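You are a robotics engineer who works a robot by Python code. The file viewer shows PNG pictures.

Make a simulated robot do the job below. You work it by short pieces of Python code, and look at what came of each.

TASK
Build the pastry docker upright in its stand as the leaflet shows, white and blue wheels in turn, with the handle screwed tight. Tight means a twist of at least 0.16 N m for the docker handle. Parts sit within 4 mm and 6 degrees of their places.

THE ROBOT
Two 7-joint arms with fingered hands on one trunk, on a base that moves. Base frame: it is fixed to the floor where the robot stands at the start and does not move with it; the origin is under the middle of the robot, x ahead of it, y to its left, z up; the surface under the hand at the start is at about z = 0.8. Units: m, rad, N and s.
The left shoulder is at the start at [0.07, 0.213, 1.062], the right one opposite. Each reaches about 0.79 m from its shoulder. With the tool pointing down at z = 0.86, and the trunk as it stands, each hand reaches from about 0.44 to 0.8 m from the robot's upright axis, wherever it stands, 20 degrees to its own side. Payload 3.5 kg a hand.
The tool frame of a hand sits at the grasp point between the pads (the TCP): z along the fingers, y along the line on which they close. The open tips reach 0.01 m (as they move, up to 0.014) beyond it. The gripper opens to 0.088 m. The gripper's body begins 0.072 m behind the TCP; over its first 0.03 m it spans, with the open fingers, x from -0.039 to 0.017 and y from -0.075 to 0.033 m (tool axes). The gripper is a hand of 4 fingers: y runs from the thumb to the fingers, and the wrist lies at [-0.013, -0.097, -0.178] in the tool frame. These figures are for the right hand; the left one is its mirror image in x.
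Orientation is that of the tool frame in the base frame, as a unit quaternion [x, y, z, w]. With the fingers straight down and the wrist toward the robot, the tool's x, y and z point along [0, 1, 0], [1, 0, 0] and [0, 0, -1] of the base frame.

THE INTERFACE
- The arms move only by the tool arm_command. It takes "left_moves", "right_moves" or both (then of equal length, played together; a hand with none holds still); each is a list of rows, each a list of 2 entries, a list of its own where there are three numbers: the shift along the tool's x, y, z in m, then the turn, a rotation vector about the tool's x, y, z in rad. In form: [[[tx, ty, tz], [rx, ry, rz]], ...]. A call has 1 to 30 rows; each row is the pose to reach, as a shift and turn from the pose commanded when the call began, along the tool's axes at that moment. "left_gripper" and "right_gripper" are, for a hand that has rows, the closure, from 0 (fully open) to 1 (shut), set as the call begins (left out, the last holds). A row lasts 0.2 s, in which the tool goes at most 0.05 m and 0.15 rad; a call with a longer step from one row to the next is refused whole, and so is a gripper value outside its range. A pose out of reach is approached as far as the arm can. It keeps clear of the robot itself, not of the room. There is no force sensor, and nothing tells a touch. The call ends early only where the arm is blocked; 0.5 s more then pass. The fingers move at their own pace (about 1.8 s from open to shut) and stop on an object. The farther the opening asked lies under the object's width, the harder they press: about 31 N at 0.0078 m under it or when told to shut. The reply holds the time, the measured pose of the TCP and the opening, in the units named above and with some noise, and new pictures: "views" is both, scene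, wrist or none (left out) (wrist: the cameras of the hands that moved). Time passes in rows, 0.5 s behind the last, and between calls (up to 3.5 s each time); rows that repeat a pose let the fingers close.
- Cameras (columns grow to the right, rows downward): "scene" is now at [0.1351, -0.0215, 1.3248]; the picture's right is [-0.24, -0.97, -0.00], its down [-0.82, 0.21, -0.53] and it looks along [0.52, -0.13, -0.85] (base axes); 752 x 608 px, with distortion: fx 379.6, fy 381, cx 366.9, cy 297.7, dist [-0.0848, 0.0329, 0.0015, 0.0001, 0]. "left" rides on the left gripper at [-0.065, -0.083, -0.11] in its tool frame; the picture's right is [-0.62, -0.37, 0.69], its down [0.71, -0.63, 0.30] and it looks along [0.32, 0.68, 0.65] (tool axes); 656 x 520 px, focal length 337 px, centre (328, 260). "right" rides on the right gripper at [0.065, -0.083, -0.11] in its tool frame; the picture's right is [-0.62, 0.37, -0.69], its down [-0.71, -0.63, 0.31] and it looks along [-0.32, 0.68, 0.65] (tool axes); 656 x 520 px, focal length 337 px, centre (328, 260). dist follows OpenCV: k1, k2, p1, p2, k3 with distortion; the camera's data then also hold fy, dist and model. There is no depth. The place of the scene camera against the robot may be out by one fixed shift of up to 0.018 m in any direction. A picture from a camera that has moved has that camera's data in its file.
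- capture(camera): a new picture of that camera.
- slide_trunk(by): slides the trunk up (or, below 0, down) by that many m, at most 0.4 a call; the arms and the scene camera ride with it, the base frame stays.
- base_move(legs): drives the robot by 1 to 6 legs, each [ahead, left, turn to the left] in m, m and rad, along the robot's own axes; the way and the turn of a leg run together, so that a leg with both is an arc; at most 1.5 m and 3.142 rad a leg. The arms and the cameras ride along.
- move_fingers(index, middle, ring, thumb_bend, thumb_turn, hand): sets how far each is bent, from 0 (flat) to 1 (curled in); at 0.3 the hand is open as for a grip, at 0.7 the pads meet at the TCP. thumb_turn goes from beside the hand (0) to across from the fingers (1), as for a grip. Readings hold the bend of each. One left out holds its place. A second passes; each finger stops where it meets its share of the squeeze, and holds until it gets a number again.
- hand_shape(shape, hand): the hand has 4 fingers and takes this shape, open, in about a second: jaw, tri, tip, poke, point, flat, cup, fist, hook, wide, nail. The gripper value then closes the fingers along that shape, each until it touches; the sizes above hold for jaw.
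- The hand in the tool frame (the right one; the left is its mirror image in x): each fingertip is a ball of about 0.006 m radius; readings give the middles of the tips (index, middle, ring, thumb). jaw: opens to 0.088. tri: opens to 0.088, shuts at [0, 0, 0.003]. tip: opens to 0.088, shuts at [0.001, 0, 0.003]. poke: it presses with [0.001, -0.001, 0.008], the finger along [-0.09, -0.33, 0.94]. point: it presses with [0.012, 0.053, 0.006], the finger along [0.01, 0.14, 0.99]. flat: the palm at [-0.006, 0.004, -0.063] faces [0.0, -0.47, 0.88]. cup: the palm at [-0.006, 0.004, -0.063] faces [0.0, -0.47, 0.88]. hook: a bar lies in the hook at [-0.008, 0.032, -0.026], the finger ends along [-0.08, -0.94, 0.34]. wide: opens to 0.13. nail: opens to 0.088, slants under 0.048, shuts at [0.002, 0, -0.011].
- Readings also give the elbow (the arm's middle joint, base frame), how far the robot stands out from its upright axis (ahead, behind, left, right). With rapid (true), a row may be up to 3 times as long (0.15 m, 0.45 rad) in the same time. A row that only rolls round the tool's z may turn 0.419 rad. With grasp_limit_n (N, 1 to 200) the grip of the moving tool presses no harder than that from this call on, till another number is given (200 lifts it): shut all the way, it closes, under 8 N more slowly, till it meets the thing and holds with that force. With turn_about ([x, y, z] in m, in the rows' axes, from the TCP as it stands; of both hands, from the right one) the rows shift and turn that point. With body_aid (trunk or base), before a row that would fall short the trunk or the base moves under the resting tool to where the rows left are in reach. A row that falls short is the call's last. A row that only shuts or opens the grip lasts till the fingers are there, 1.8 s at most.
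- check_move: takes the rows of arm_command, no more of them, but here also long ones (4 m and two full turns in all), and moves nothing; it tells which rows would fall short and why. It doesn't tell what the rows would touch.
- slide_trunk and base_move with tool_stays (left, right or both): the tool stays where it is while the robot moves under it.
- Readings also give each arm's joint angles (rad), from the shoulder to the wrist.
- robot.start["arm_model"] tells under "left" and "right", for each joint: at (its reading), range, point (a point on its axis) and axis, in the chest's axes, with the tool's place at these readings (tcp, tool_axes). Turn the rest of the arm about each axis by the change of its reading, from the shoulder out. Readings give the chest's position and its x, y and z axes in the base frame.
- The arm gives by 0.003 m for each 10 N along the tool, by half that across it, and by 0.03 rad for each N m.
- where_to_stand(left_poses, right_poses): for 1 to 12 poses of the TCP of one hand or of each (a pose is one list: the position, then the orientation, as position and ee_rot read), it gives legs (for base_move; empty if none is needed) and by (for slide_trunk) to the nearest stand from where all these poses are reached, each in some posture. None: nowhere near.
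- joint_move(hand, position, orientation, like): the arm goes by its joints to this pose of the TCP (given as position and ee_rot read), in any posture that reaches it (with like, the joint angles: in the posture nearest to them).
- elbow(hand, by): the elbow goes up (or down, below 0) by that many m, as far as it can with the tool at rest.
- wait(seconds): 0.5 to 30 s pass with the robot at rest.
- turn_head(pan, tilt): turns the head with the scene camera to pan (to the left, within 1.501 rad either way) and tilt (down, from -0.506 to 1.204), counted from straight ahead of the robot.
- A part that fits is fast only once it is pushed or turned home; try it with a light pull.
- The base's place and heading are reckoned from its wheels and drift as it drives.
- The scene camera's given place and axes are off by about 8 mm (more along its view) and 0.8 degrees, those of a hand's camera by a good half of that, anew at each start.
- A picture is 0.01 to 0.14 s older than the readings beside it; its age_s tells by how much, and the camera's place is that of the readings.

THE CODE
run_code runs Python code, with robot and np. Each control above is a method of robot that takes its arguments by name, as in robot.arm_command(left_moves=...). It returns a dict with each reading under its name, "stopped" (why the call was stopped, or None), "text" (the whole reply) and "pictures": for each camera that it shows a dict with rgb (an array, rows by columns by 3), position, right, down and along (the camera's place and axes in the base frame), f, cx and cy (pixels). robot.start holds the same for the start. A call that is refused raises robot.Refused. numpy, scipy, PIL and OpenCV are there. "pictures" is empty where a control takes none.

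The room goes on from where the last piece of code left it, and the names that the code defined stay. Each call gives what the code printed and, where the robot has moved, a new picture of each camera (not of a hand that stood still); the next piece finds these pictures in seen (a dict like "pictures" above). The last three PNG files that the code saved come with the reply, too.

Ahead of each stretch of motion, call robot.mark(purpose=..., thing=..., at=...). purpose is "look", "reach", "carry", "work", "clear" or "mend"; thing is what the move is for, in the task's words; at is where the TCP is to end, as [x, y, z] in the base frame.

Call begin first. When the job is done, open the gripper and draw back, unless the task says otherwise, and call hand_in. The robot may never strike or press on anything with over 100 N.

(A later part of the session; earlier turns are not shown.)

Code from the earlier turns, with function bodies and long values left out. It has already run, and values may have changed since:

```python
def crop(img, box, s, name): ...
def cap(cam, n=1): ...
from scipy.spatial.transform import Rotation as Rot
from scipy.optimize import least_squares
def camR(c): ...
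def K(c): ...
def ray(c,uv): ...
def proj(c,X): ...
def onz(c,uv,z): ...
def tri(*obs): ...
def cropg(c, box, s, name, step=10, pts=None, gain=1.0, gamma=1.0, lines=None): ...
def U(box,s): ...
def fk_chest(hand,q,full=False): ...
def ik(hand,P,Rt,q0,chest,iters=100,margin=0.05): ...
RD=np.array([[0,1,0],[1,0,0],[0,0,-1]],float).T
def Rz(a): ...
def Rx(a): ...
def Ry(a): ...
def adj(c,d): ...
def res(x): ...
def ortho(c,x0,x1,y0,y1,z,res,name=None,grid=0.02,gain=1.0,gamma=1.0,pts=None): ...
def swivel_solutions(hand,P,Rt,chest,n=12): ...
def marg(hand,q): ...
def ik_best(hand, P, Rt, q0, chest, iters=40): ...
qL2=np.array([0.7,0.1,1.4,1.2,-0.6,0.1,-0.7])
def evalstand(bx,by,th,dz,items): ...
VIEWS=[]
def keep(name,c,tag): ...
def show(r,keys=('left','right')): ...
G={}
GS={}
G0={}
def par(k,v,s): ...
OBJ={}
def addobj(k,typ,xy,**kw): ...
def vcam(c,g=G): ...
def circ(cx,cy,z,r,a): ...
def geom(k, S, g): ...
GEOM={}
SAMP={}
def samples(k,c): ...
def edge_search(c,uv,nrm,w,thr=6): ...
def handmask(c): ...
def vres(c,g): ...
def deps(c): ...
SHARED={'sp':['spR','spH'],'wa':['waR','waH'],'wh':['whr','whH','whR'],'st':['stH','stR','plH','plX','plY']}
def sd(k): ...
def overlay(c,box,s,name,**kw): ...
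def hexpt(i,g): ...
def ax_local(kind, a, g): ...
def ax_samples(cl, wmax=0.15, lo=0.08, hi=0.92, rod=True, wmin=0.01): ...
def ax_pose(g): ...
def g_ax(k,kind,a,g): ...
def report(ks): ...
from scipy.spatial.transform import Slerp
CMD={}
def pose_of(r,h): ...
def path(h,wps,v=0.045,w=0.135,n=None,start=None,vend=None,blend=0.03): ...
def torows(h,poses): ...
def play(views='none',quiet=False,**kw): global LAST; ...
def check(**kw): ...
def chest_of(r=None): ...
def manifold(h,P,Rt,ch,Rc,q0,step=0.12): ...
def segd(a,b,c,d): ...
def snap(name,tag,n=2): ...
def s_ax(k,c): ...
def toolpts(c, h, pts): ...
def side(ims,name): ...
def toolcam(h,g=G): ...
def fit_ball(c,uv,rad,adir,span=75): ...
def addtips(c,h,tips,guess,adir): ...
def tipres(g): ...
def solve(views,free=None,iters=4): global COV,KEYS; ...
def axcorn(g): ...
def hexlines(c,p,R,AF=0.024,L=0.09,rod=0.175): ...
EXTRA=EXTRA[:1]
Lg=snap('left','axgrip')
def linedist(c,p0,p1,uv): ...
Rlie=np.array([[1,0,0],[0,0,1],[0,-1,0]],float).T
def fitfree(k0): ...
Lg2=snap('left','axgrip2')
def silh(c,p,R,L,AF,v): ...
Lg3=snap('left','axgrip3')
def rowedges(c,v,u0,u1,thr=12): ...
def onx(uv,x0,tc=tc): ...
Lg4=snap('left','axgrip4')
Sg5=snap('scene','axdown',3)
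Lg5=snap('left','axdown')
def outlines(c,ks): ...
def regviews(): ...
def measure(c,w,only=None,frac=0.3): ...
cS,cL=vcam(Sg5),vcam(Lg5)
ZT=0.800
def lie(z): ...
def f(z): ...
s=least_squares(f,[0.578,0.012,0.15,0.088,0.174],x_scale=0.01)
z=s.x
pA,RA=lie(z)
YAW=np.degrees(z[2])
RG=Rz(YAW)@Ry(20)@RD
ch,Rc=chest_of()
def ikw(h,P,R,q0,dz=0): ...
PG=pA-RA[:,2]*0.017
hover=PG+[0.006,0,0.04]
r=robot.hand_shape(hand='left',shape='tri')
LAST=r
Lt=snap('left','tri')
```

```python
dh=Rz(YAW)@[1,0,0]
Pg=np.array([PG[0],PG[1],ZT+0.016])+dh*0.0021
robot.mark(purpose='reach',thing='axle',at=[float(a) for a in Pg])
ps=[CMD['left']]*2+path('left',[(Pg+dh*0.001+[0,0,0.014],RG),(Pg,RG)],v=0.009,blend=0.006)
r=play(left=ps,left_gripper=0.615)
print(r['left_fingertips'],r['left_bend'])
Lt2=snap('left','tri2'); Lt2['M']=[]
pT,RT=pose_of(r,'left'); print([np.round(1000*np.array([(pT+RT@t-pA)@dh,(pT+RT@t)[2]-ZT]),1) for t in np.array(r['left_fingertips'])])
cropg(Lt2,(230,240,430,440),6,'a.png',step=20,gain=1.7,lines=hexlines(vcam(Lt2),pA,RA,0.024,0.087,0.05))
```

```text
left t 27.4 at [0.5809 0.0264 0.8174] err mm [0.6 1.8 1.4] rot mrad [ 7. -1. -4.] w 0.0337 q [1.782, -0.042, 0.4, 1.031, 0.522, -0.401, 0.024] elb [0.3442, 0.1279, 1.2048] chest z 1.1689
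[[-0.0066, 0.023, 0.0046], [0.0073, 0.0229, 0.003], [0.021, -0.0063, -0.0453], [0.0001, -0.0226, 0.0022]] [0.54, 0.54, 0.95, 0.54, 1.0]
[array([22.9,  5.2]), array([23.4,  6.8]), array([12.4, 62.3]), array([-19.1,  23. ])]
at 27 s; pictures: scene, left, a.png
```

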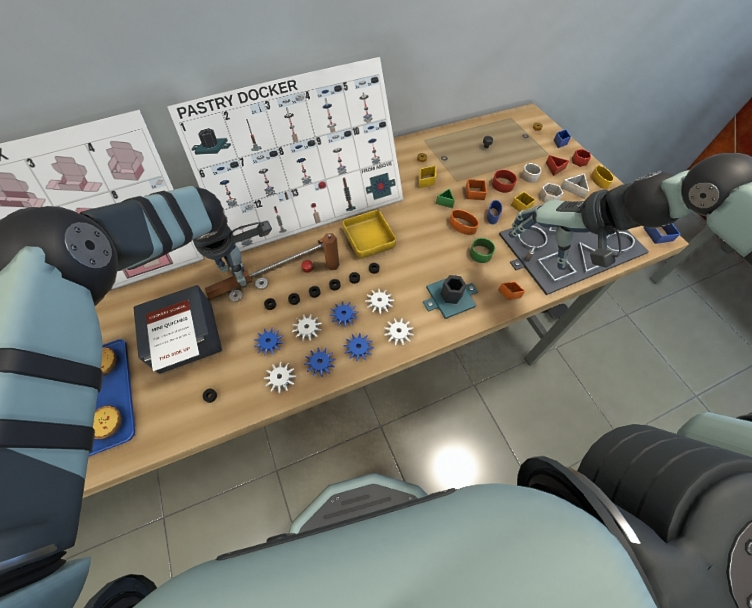

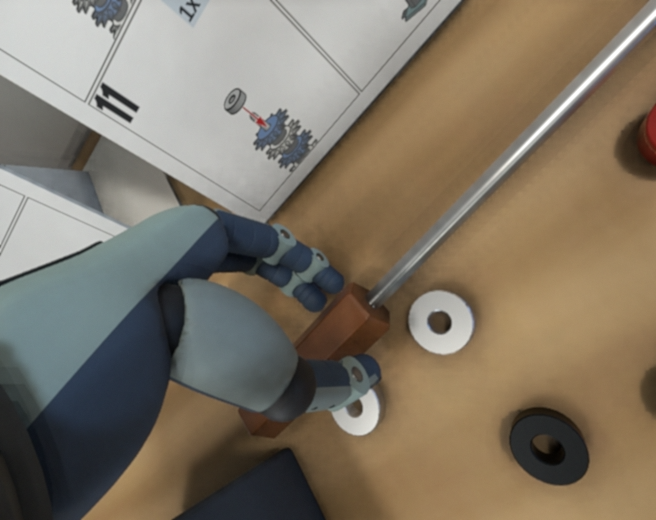

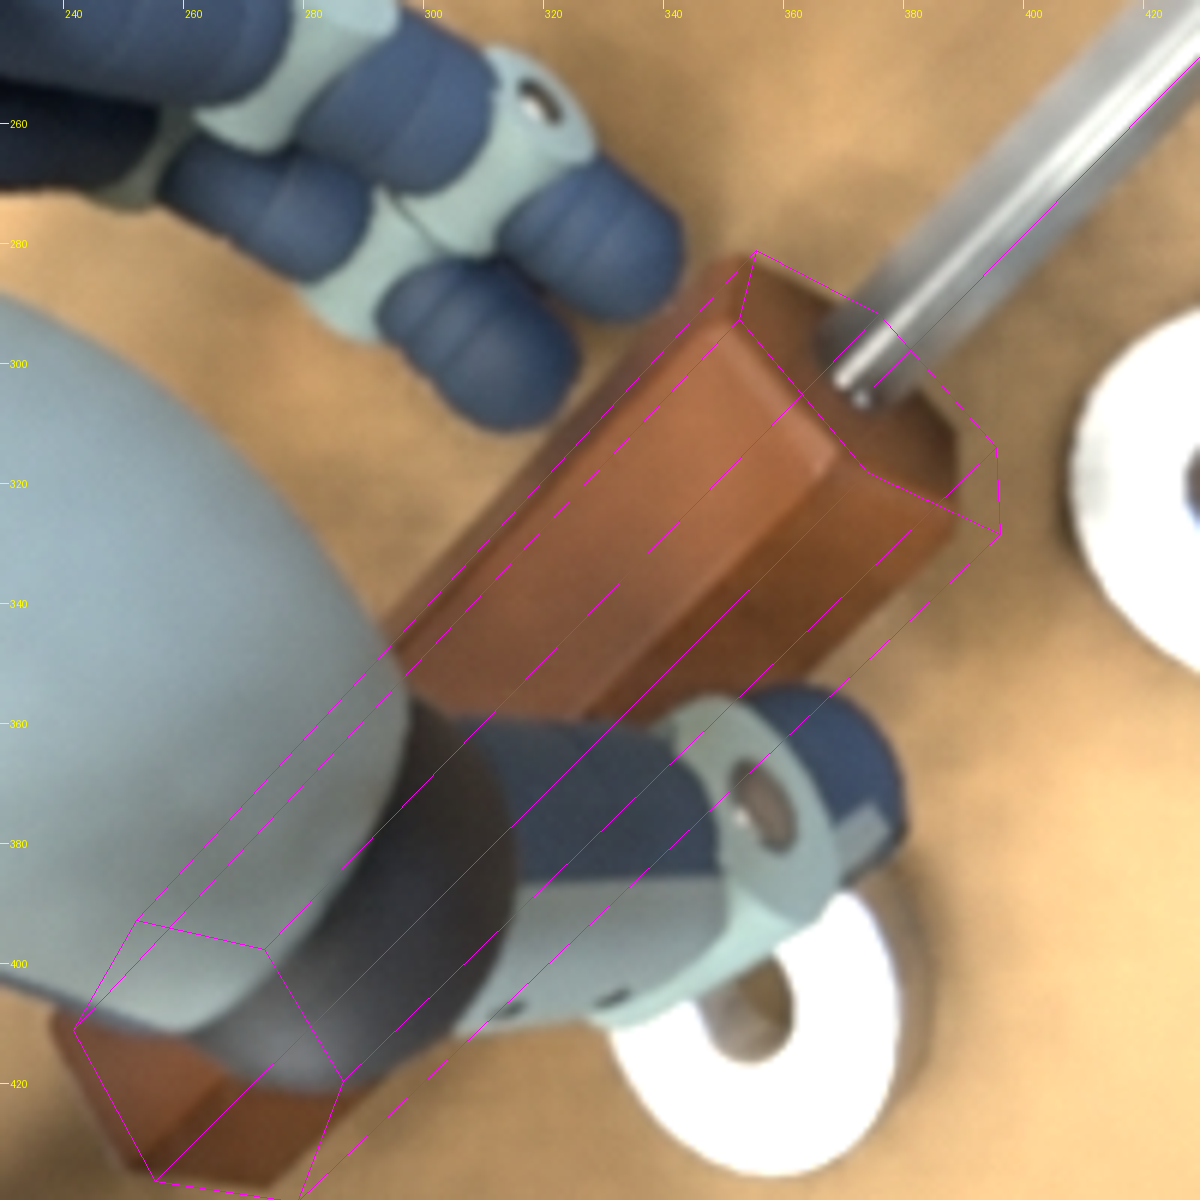

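```python
r=play(left=[CMD['left']],left_gripper=1.0,grasp_limit_n=10)
print(r['left_fingertips'],r['left_bend'])
Lt3=snap('left','tri3'); Lt3['M']=[]
pT,RT=pose_of(r,'left'); print([np.round(1000*np.array([(pT+RT@t-pA)@dh,(pT+RT@t)[2]-ZT]),1) for t in np.array(r['left_fingertips'])])
cropg(Lt3,(230,240,430,440),6,'a.png',step=20,gain=1.7)
```

```text
left t 28.9 at [0.5805 0.0264 0.8173] err mm [0.2 1.8 1.3] rot mrad [ 4.  1. -4.] w 0.0176 q [1.782, -0.04, 0.4, 1.031, 0.522, -0.401, 0.024] elb [0.3442, 0.1279, 1.2048] chest z 1.1689
[[-0.0072, 0.0138, 0.0037], [0.007, 0.0137, 0.0031], [0.0206, -0.0056, -0.0499], [0.0005, -0.0182, 0.003]] [0.62, 0.62, 0.98, 0.6, 1.0]
[array([14.1,  9.1]), array([14.3,  9.7]), array([14.4, 66.2]), array([-15.7,  20.7])]
at 29 s; pictures: scene, left, a.png
```

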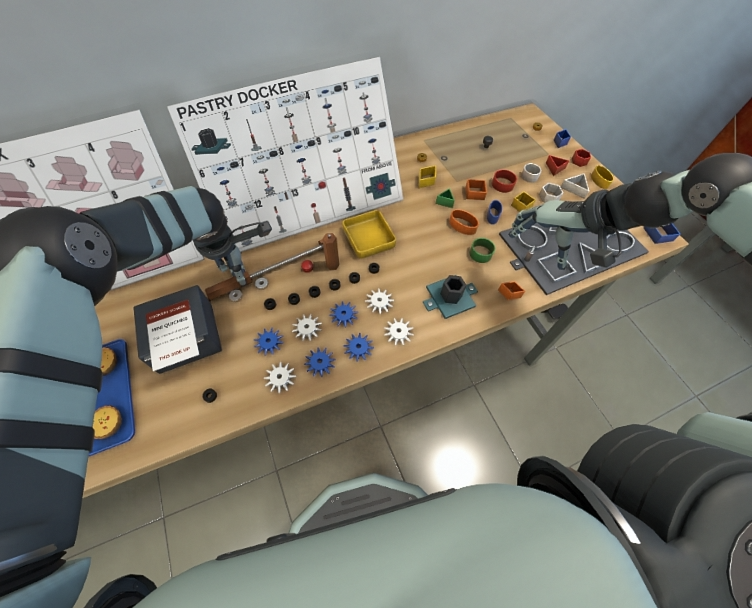

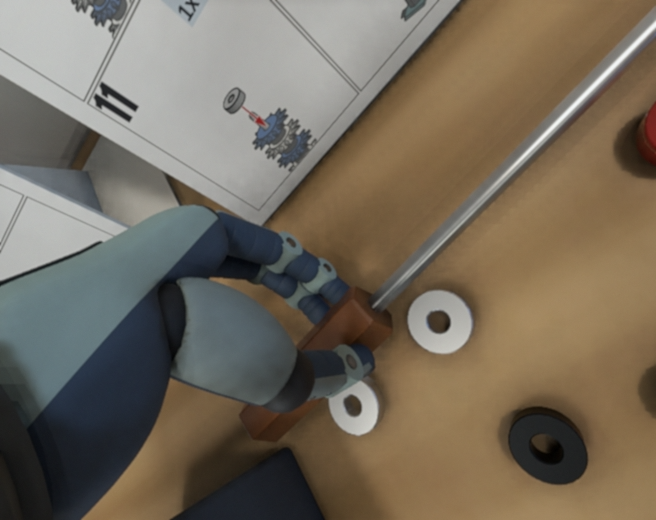

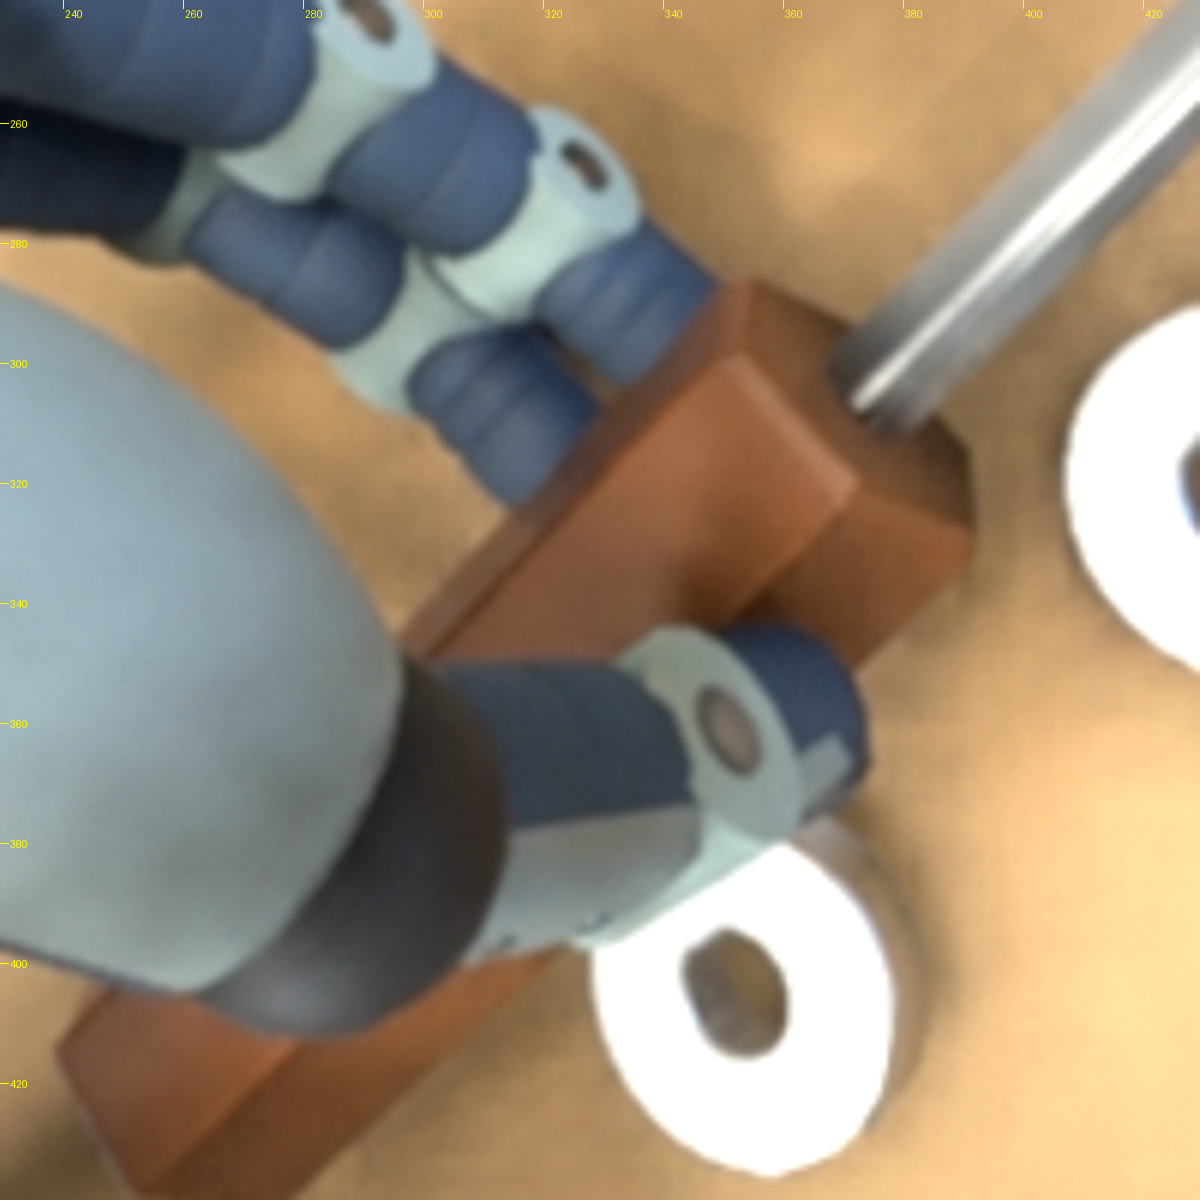

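```python
robot.mark(purpose='carry',thing='axle',at=[0.383,-0.35,0.88])
r=play(left=path('left',[(CMD['left'][0]+[0.002,-0.002,0.025],RG)],v=0.01))
print(r['left_fingertips'],r['left_bend'])
Lt4=snap('left','tri4'); Lt4['M']=[]
side([cropg(Lt3,(230,0,656,460),1.7,None,step=40,gain=1.5),cropg(Lt4,(230,0,656,460),1.7,None,step=40,gain=1.5)],'a.png')
```

```text
left t 30.3 at [0.5839 0.0236 0.843 ] err mm [1.6 1.  2. ] rot mrad [ 4.  1. -4.] w 0.0175 q [1.843, -0.038, 0.408, 1.063, 0.538, -0.431, 0.024] elb [0.341, 0.1284, 1.2232] chest z 1.1689
[[-0.0082, 0.0145, 0.0045], [0.0068, 0.0154, 0.0025], [0.021, -0.0044, -0.0552], [0.0005, -0.0182, 0.003]] [0.63, 0.62, 1.0, 0.6, 1.0]
at 30 s; pictures: scene, left, a.png
```

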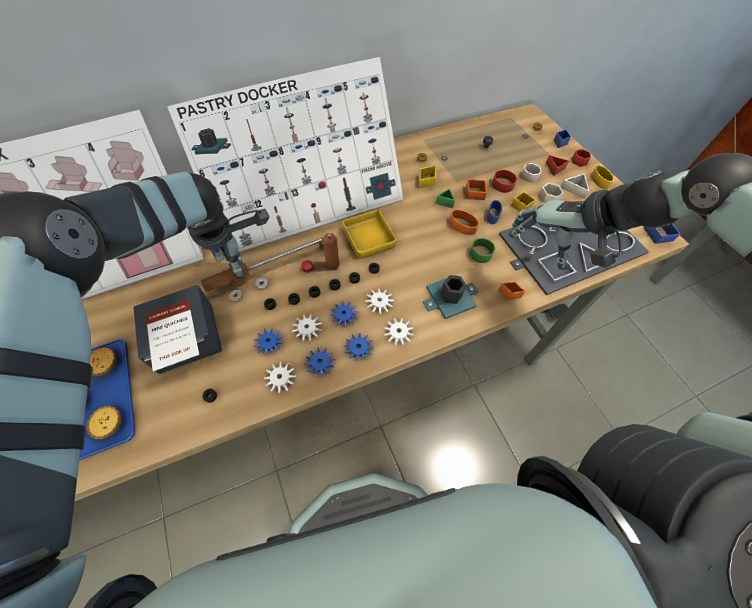

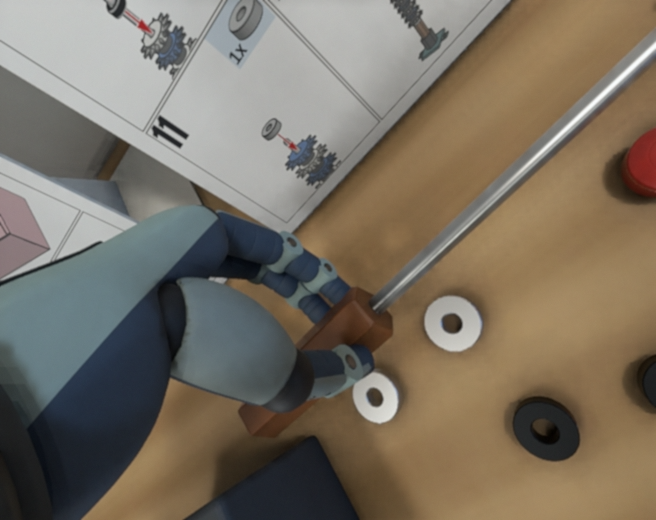

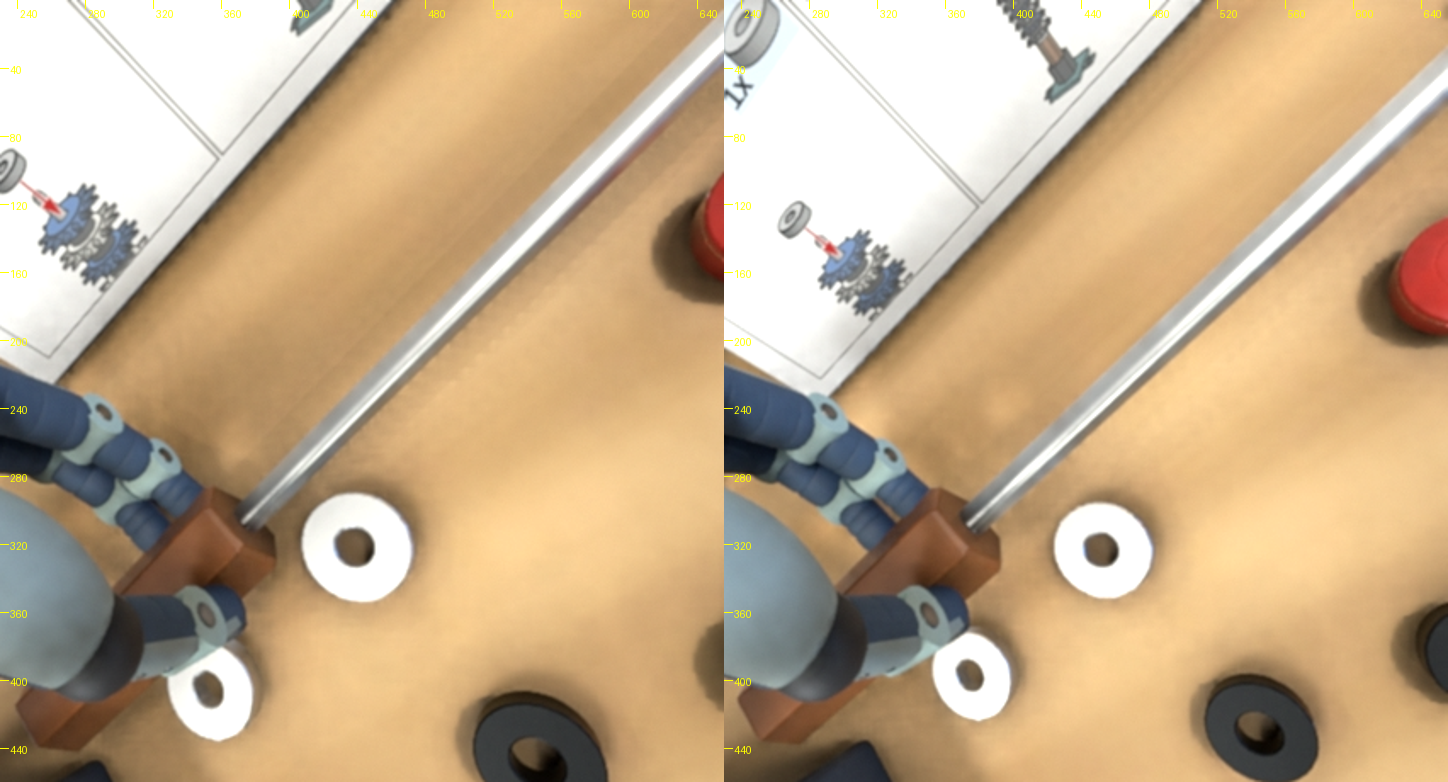

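```python
RI=Rz(-22)@Rx(-90)@RD
sl=Slerp([0,1],Rot.from_matrix([RG,RI]))
mid=lambda t: sl(t).as_matrix()
p1=path('left',[((0.583,0.015,0.89),mid(0.22)),((0.555,-0.02,0.95),mid(0.55))],v=0.022,w=0.1,blend=0.03); print(len(p1))
st=p1[-1]
p2=path('left',[((0.46,-0.18,0.975),mid(0.95)),((0.383,-0.35,0.95),RI)],v=0.035,w=0.1,start=st,blend=0.05); print(len(p2))
check(left=(p1+p2)[:30])
r=play(left=p1,left_gripper=1.0,grasp_limit_n=15)
print(r['left_fingertips'],r['left_bend'])
```

```text
11
14
every row is in reach
left fingertips at the last pose, as now bent (base frame): [[0.395, -0.358, 0.959], [0.396, -0.357, 0.944], [0.4, -0.296, 0.93], [0.366, -0.345, 0.951]]
left t 32.8 at [ 0.5552 -0.019   0.9501] err mm [0.2 1.  0.1] rot mrad [ 3. -0.  3.] w 0.0171 q [1.906, 0.572, 0.7, 1.478, -0.033, -0.312, -0.028] elb [0.3265, 0.3021, 1.2325] chest z 1.1684
[[-0.009, 0.0128, 0.0036], [0.0084, 0.0136, 0.0035], [0.021, -0.0044, -0.0552], [0.0, -0.0174, 0.0019]] [0.62, 0.63, 1.0, 0.6, 1.0]
at 33 s; pictures: scene, left
```

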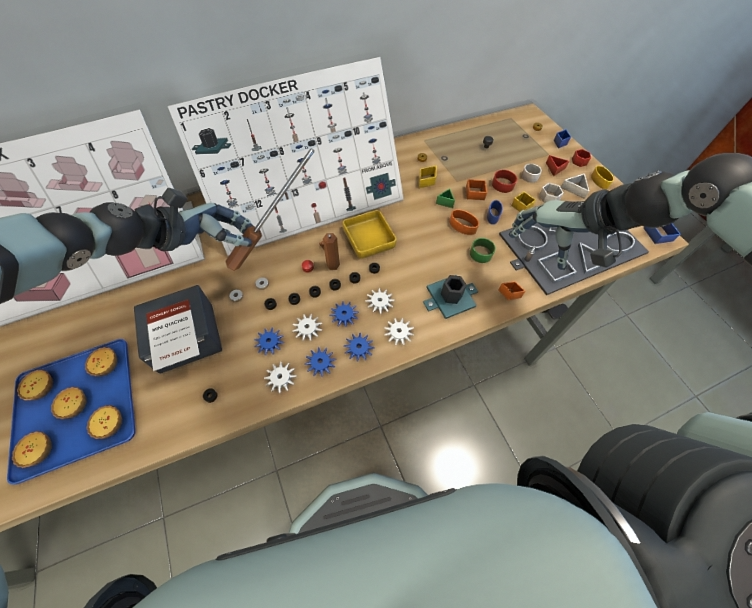

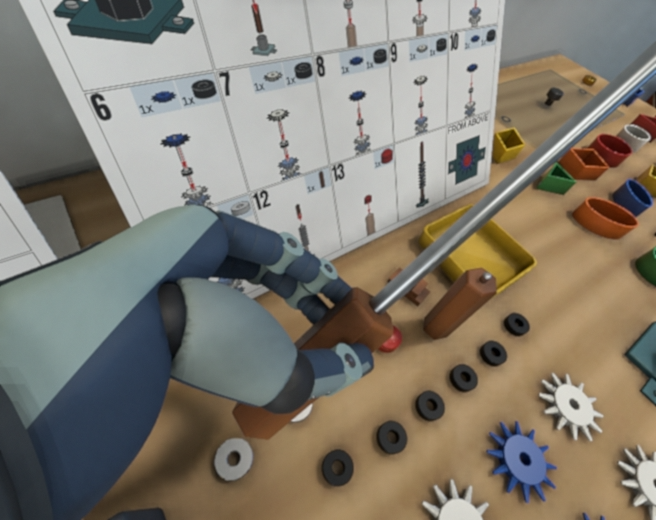

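```python
Lm=snap('left','mid'); Sm=snap('scene','mid'); Lm['skip']=Sm['skip']=('wa1','wa2')
robot.mark(purpose='carry',thing='axle',at=[0.383,-0.35,0.95])
r=play(left=path('left',[((0.46,-0.18,0.975),mid(0.95)),((0.383,-0.35,0.95),RI)],v=0.035,w=0.1,blend=0.05))
print(r['left_fingertips'],r['left_bend'])
La=snap('left','above'); Sa=snap('scene','above'); Ra=snap('right','above')
```

```text
left t 36.1 at [ 0.384  -0.3512  0.9508] err mm [ 1.  -1.2  0.8] rot mrad [6. 1. 2.] w 0.0165 q [1.227, -0.063, 1.073, 1.222, -0.581, 0.155, -0.173] elb [0.322, 0.1134, 1.0566] chest z 1.1708
[[-0.0069, 0.013, 0.0036], [0.0067, 0.0146, 0.0031], [0.021, -0.0044, -0.0552], [0.0006, -0.0167, 0.0016]] [0.63, 0.62, 1.0, 0.6, 1.0]
at 36 s; pictures: scene, left
```

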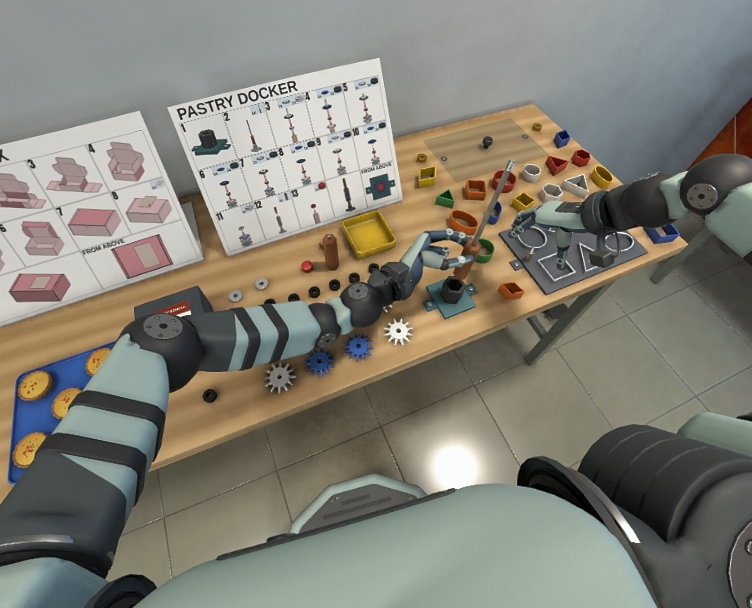

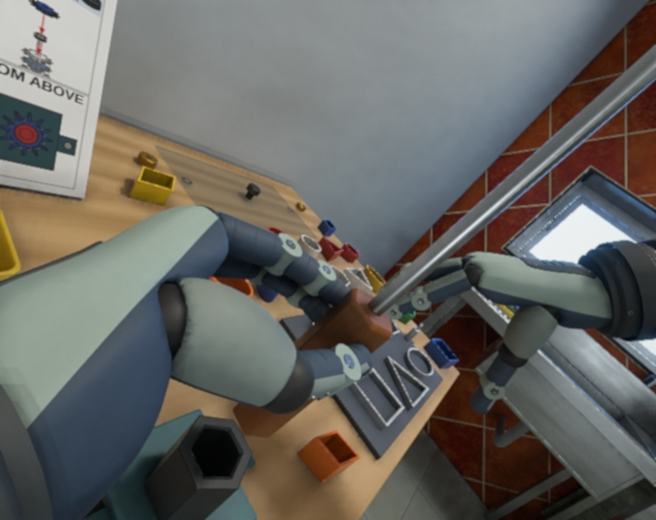

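```python
cropg(Ra,(90,0,400,240),4,'a.png',step=20,gain=1.3)
cropg(La,(130,270,430,520),4,'b.png',step=20,gain=1.6)
cropg(Sa,(420,150,540,320),7,'c.png',step=20,gain=1.3)
```

```text
at 36 s; pictures: a.png, b.png, c.png
```

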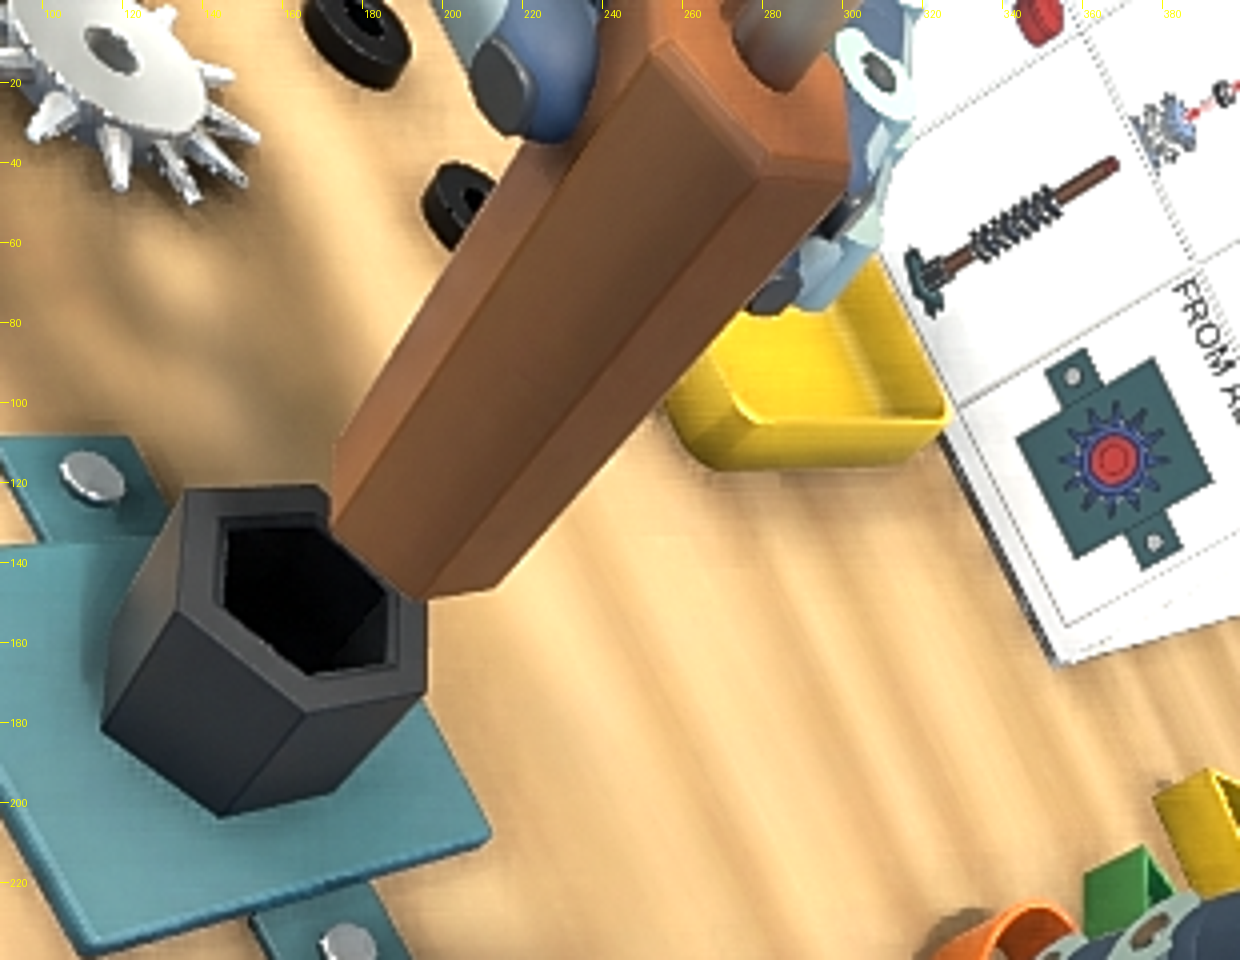

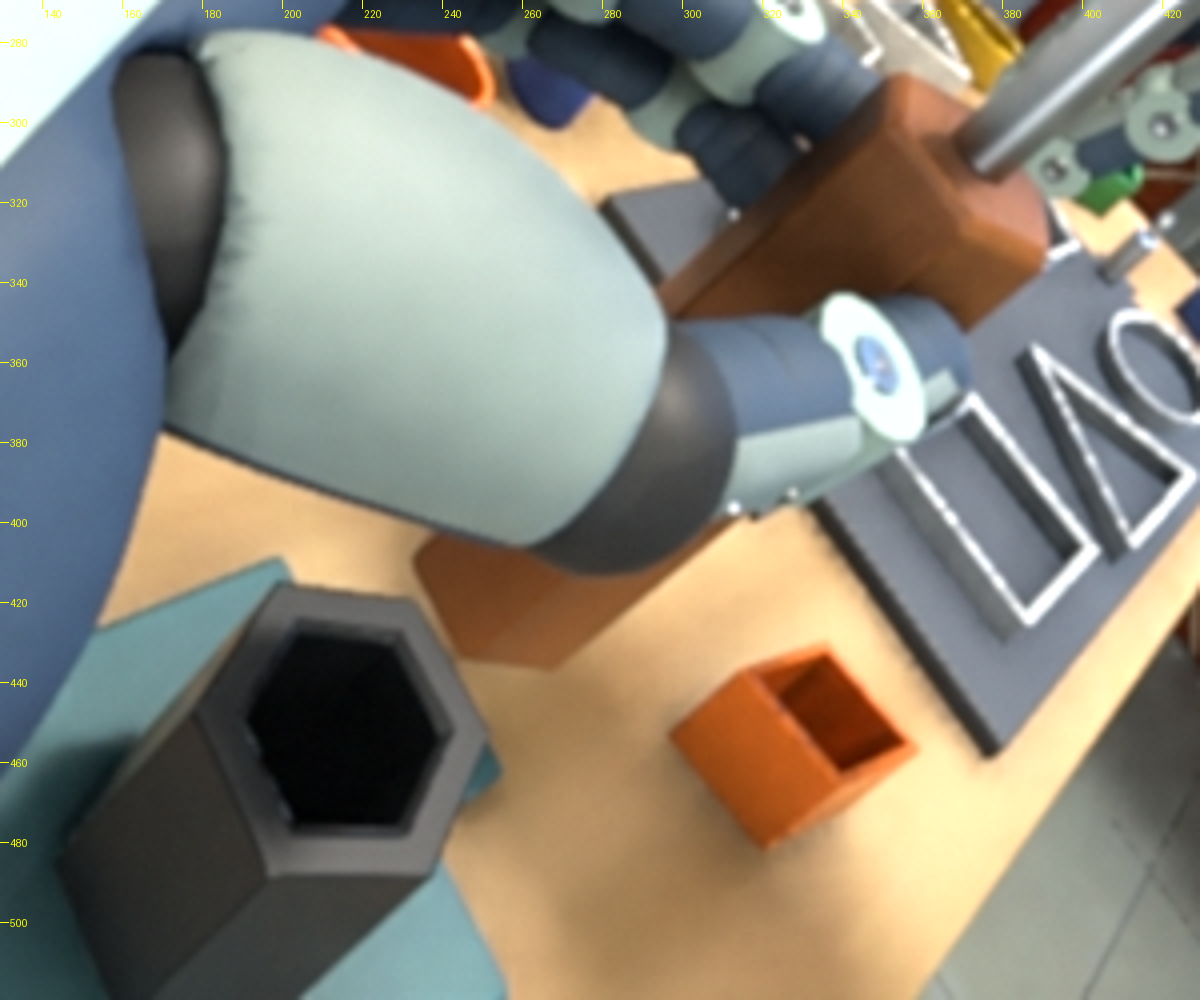

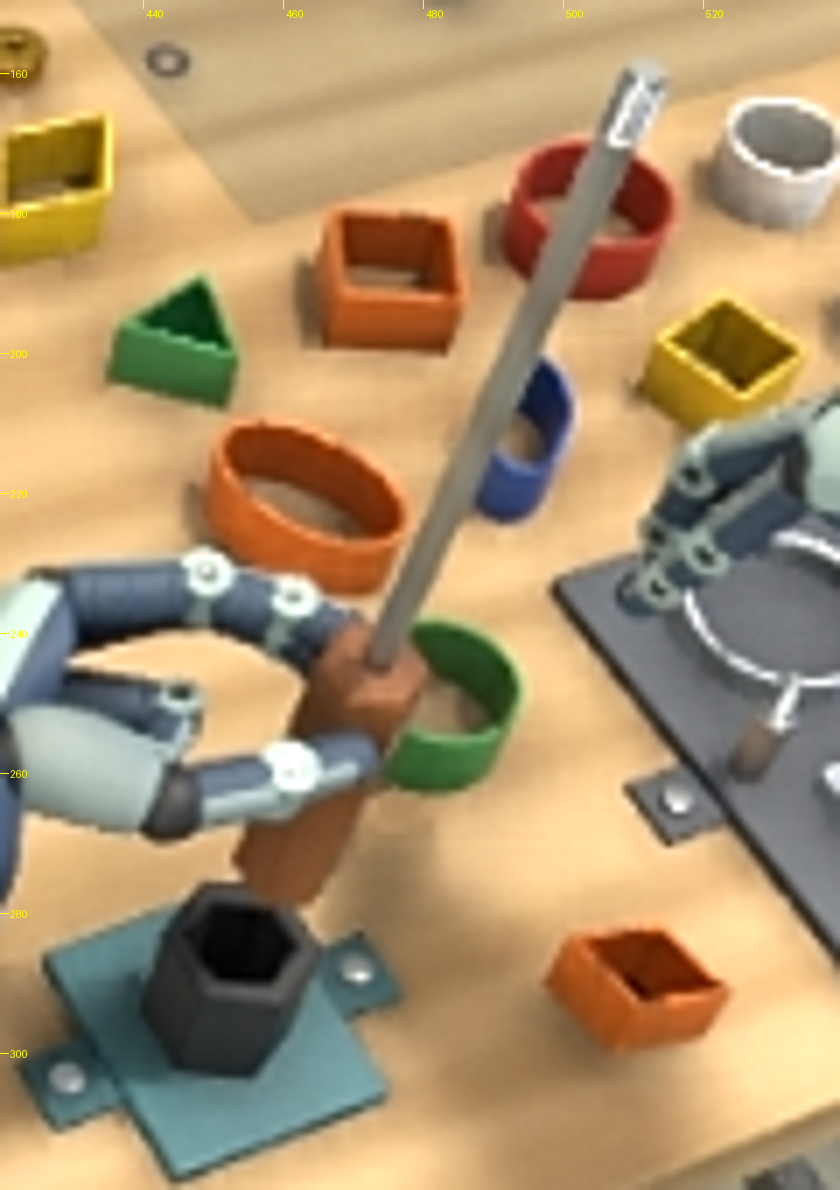

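```python
for c in (Lm,Sm,La,Sa,Ra,Lt,Lt2,Lt4): c['skip']=('wa1','wa2')
Lm['skip']+=('st',); Sa['skip']+=('s1','s2','s3','s4','s5','s6','b1','w2','b4','w3'); Ra['skip']+=('s6',)
NEW=(Lm,Sm,La,Sa,Ra,Lt,Lt2,Lt4)
for w in (6,3,2):
    for c in NEW: measure(c,w)
    print(solve(VIEWS,iters=4))
report(['zt','stx','sty','sta','stH','stR','plH']+[f'm_{h}{i}' for h in('left','right','scene') for i in range(6)])
# free axle
def addaxle(k,p,rv,born,gone):
    OBJ[k]=dict(typ='fa',born=born,gone=gone,nomask=True)
    for s_,v in zip('xyz',p): par(k+s_,v,0.02)
    for s_,v in zip('pqa',rv): par(k+s_,v,0.2)
def fa_pose(k,g=G): return np.array([g[k+s_] for s_ in 'xyz']),Rot.from_rotvec([g[k+'p'],g[k+'q'],0]).as_matrix()@Rot.from_rotvec([0,0,g[k+'a']]).as_matrix()
def g_fa(k,kind,a,g):
    p,R=fa_pose(k,g); return ax_local(kind,a,g)@R.T+p
def s_fa(k,c):
    p,R=fa_pose(k); return ax_samples((c['position']-p)@R,wmax=0.155,lo=0.45,hi=0.95)
GEOM['fa']=g_fa; SAMP['fa']=s_fa; SHARED['fa']=['hAF','hL','rodR']
G['hAF']=G0['hAF']=0.0225; GS['hAF']=0.002; G['hL']=G0['hL']=0.086; par('aL',0.174,0.003)
ua=U((90,0),4); ub=U((130,270),4); uc=U((420,150),7)
def hexc(k,g,w):
    p,R=fa_pose(k,g); return np.c_[hexpt(np.arange(6),g),np.full(6,w)]@R.T+p
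def nearest(P,uvs): return np.concatenate([P[np.linalg.norm(P-uv,axis=1).argmin()]-uv for uv in uvs])
addaxle('A1',(0.384,-0.351,0.968),(0,0,0),La['vid'],Ra['vid']+1)
def ptsA1(g):
    k='A1'; p,R=fa_pose(k,g); cr,cl,cs=vcam(Ra,g),vcam(La,g),vcam(Sa,g)
    r=[nearest(proj(cr,hexc(k,g,-g['hL'])),[ua(335,447),ua(331,531),ua(414,603),ua(497,586)]),
       nearest(proj(cr,hexc(k,g,0)),[ua(660,44),ua(763,165),ua(851,168)])/2,
       nearest(proj(cl,hexc(k,g,-g['hL'])),[ub(412,559),ub(459,659),ub(553,671)]),
       nearest(proj(cl,hexc(k,g,0)),[ub(900,70),ub(1048,258)])/2,
       (proj(cl,p)-ub(985,152))/2, proj(cs,p+R[:,2]*g['aL'])-uc(648,68), proj(cs,p)-uc(381,658)]
    return np.concatenate(r)/0.8
dk=[f'A1{s_}' for s_ in 'xyzpqa']+['hAF','hL','aL']
s=least_squares(lambda z:ptsA1({**G,**dict(zip(dk,z))}),[G[k] for k in dk],x_scale=0.01); print(s.x,np.round(s.fun,1))
G.update(dict(zip(dk,s.x)))
EXTRA.append((ptsA1,dk+[f"m_{c['name']}{i}" for c in (La,Ra,Sa) for i in range(6)]+[f"v{c['vid']}_{i}" for c in (La,Ra,Sa) for i in range(6)]))
for w in (2,1.5):
    for c in (La,Ra,Sa): measure(c,w)
    print(solve(VIEWS,iters=4))
report(dk+['rodR','stx','sty','sta','zt','stH'])
p,R=fa_pose('A1'); print('bottom',p-R[:,2]*G['hL'],'axis',R[:,2],np.round(ptsA1(G),1))
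overlay(Ra,(90,0,400,240),4,'a.png',gain=1.3); overlay(La,(130,30,656,520),2.4,'b.png',gain=1.6); overlay(Sa,(420,150,540,320),6,'c.png',gain=1.3)
```

```text
0.2500571655362245
0.24121775536949203
0.24035152610846833
zt 0.8006(0.7), stx 0.3831(0.6), sty -0.3495(0.5), sta 0.0039(2.7), stH 0.0481(0.4), stR 0.0218(0.1), plH 0.0068(0.4), m_left0 0.0019(0.4), m_left1 -0.0016(0.4), m_left2 -0.0000(0.7), m_left3 -0.0020(1.9), m_left4 0.0017(1.9), m_left5 0.0007(1.7), m_right0 -0.0009(0.5), m_right1 -0.0025(0.6), m_right2 0.0035(1.0), m_right3 0.0006(2.2), m_right4 0.0014(1.9), m_right5 -0.0003(1.5), m_scene0 -0.0023(1.8), m_scene1 0.0039(1.8), m_scene2 -0.0156(0.9), m_scene3 -0.0094(2.5), m_scene4 0.0057(2.4), m_scene5 0.0104(1.6)
[ 0.3786 -0.3572  0.9666  0.0241 -0.0608  0.031   0.0235  0.0879  0.1746] [-1.   0.6 -0.4  0.1  0.1 -0.5 -1.3  0.4 -0.5 -0.8  0.4 -0.2  0.5  0.8 -0.7 -0.3  1.2 -0.6 -0.2 -1.1 -0.  -1.2  0.9 -0.  -1.7  0.8  0.7  0.3 -0.8  0.8]
0.24510777070406958
0.24464730375261157
A1x 0.3786(0.7), A1y -0.3570(0.6), A1z 0.9664(0.6), A1p 0.0220(3.4), A1q -0.0583(2.2), A1a 0.0285(13.2), hAF 0.0235(0.2), hL 0.0877(0.3), aL 0.1748(1.3), rodR 0.0042(0.1), stx 0.3832(0.6), sty -0.3496(0.5), sta 0.0043(2.7), zt 0.8005(0.7), stH 0.0481(0.4)
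bottom [ 0.3837 -0.3551  0.8789] axis [-0.0582 -0.022   0.9981] [-1.5  0.5 -0.9  0.  -0.3 -0.4 -1.7  0.6 -0.7 -0.9  0.2 -0.2  0.3  0.9 -0.5  0.6  1.5  0.5  0.2  0.  -0.3 -0.6  0.7  0.7 -1.9  1.4  0.   0.1 -0.8  1. ]
at 36 s; pictures: a.png, b.png, c.png
```

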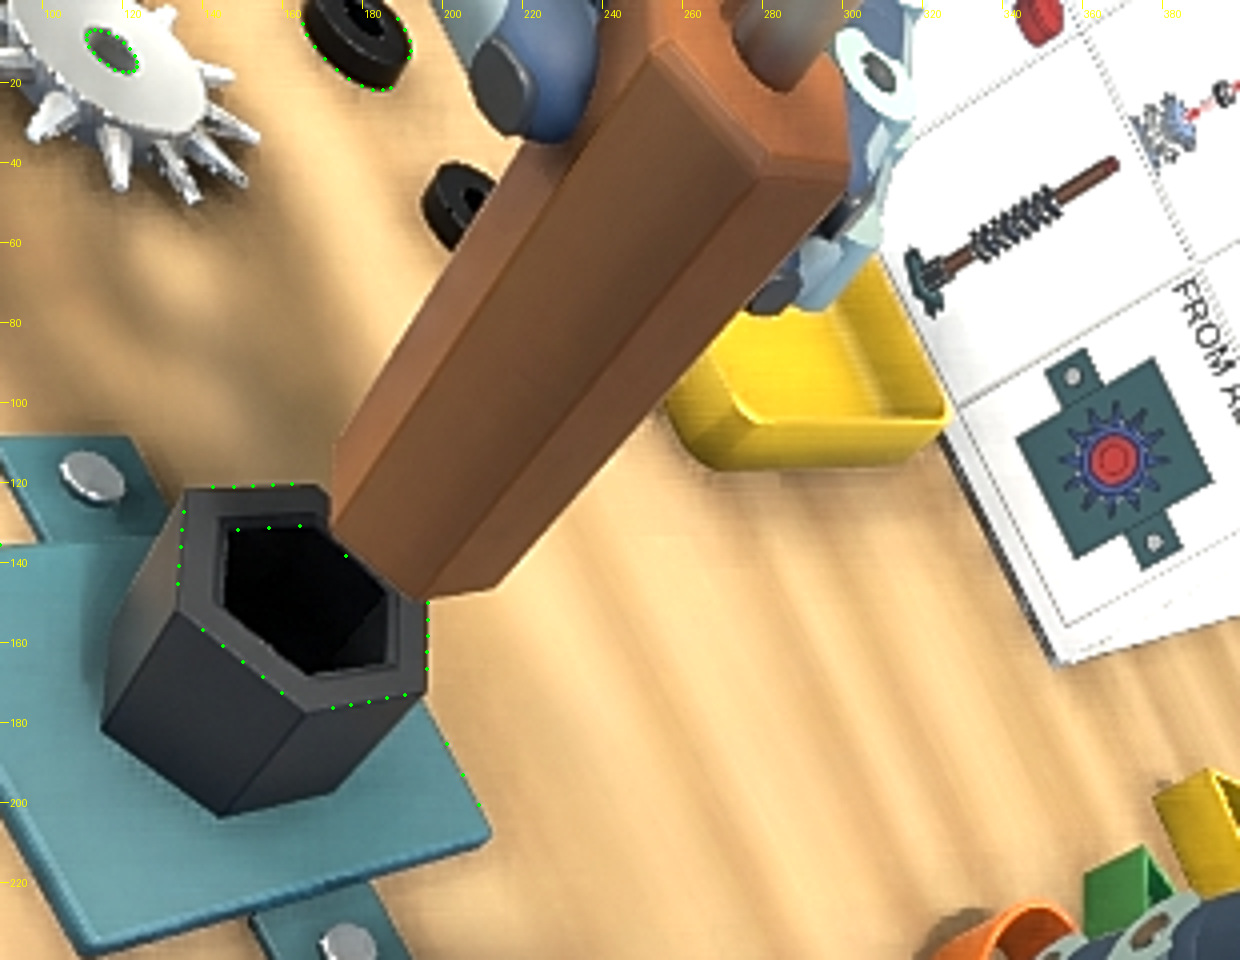

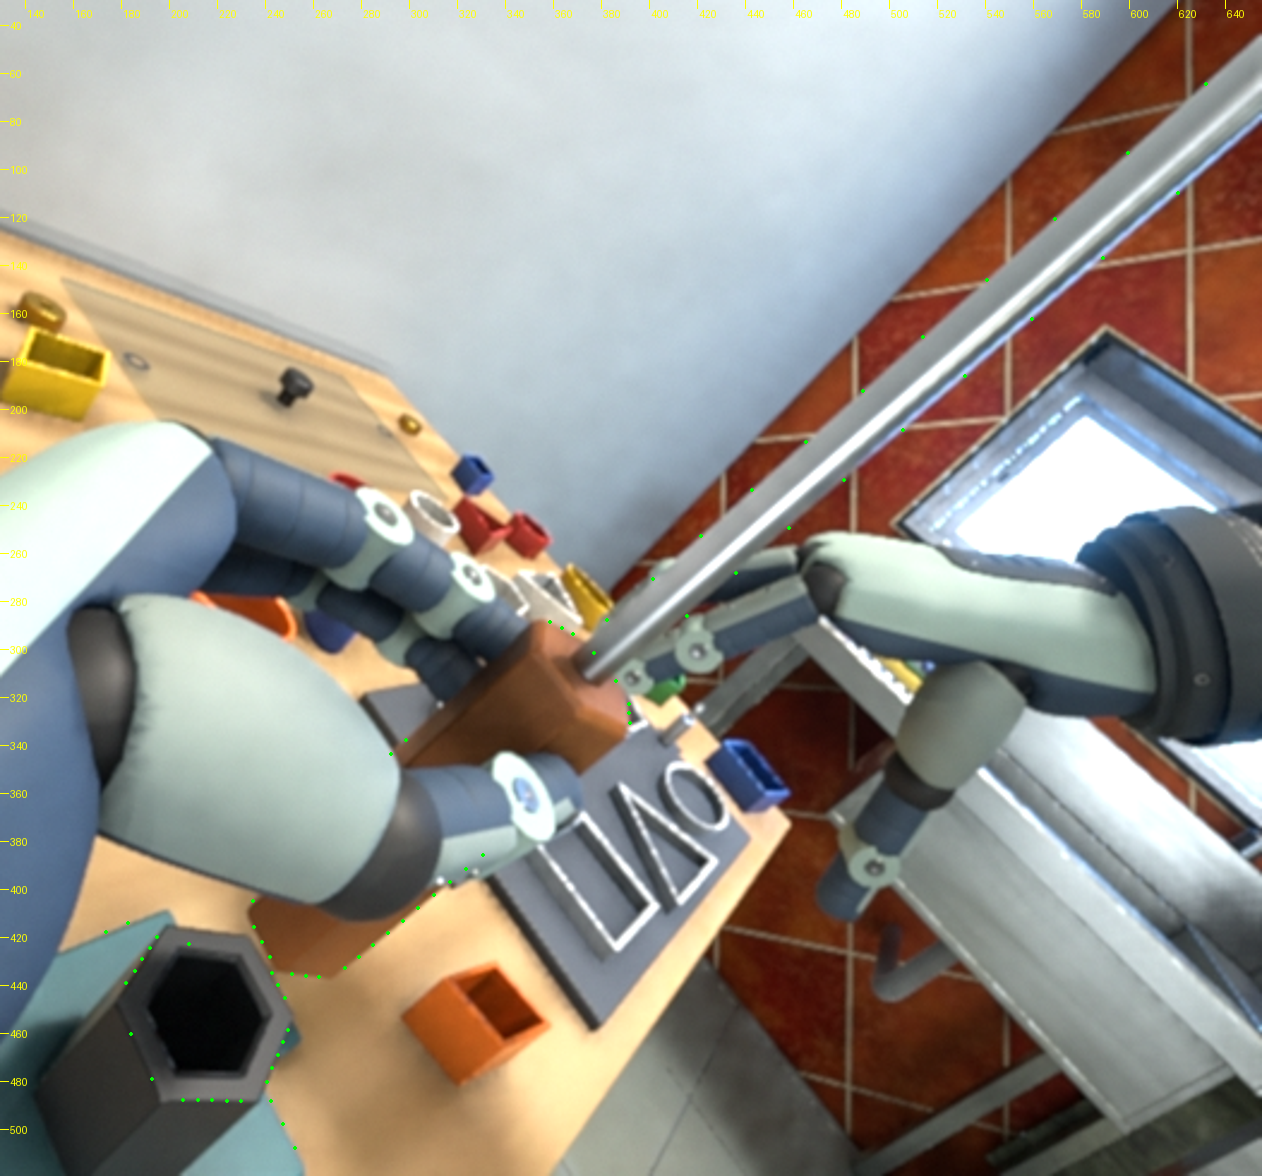

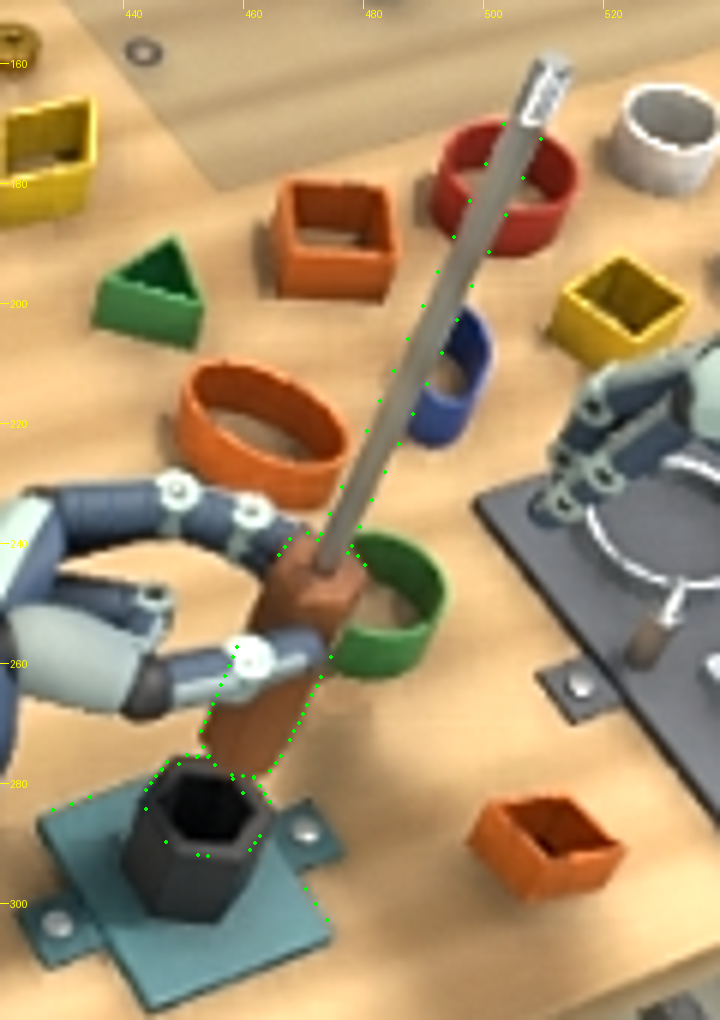

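```python
def correct(h,pnow,Rnow,pgoal,Rgoal):
    dR=Rgoal@Rnow.T; p0,R0_=CMD[h]
    return (np.array(pgoal)+dR@(p0-pnow),dR@R0_)
p,R=fa_pose('A1'); bot=p-R[:,2]*G['hL']
ST=np.array([G['stx'],G['sty'],G['zt']+G['stH']])
tg=correct('left',bot,R,ST+[0,0,0.004],Rot.from_rotvec([0,0,G['sta']]).as_matrix())
robot.mark(purpose='carry',thing='axle',at=[float(a) for a in tg[0]-[0,0,0.045]])
r=play(left=path('left',[tg],v=0.01,w=0.03))
Lb=snap('left','rim'); Sb=snap('scene','rim'); Rb=snap('right','rim')
Lb['skip']=Sb['skip']=Sa['skip']; Rb['skip']=Ra['skip']
addaxle('A2',ST+[0,0,0.004+G['hL']],(0,0,G['sta']),Lb['vid'],Rb['vid']+1)
def s_fa(k,c):
    p,R=fa_pose(k); return ax_samples((c['position']-p)@R,wmax=0.155,lo=0.4,hi=0.95)
SAMP['fa']=s_fa
for c in (Lb,Sb,Rb): measure(c,3,frac=0.15)
for w in (2,1.5,1.5):
    solve(VIEWS,iters=3)
    for c in (Lb,Sb,Rb): measure(c,w,frac=0.15)
solve(VIEWS,iters=3)
p,R=fa_pose('A2'); ST=np.array([G['stx'],G['sty'],G['zt']+G['stH']]); print('bottom-socket',p-R[:,2]*G['hL']-ST,'axis',R[:,2],G['A2a']-G['sta'])
overlay(Rb,(100,20,300,220),6,'a.png',gain=1.3); overlay(Lb,(150,300,380,520),5,'b.png',gain=1.6)
```

```text
left t 37.5 at [ 0.387  -0.3424  0.924 ] err mm [0.2 0.6 0.5] rot mrad [3. 1. 4.] w 0.0165 q [1.15, -0.07, 1.061, 1.114, -0.616, 0.047, -0.12] elb [0.3099, 0.1112, 1.0391] chest z 1.1708
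bottom-socket [-0.0021  0.0014  0.0039] axis [ 0.0288 -0.0073  0.9996] -0.0056847221400946335
at 37 s; pictures: scene, left, a.png, b.png
```

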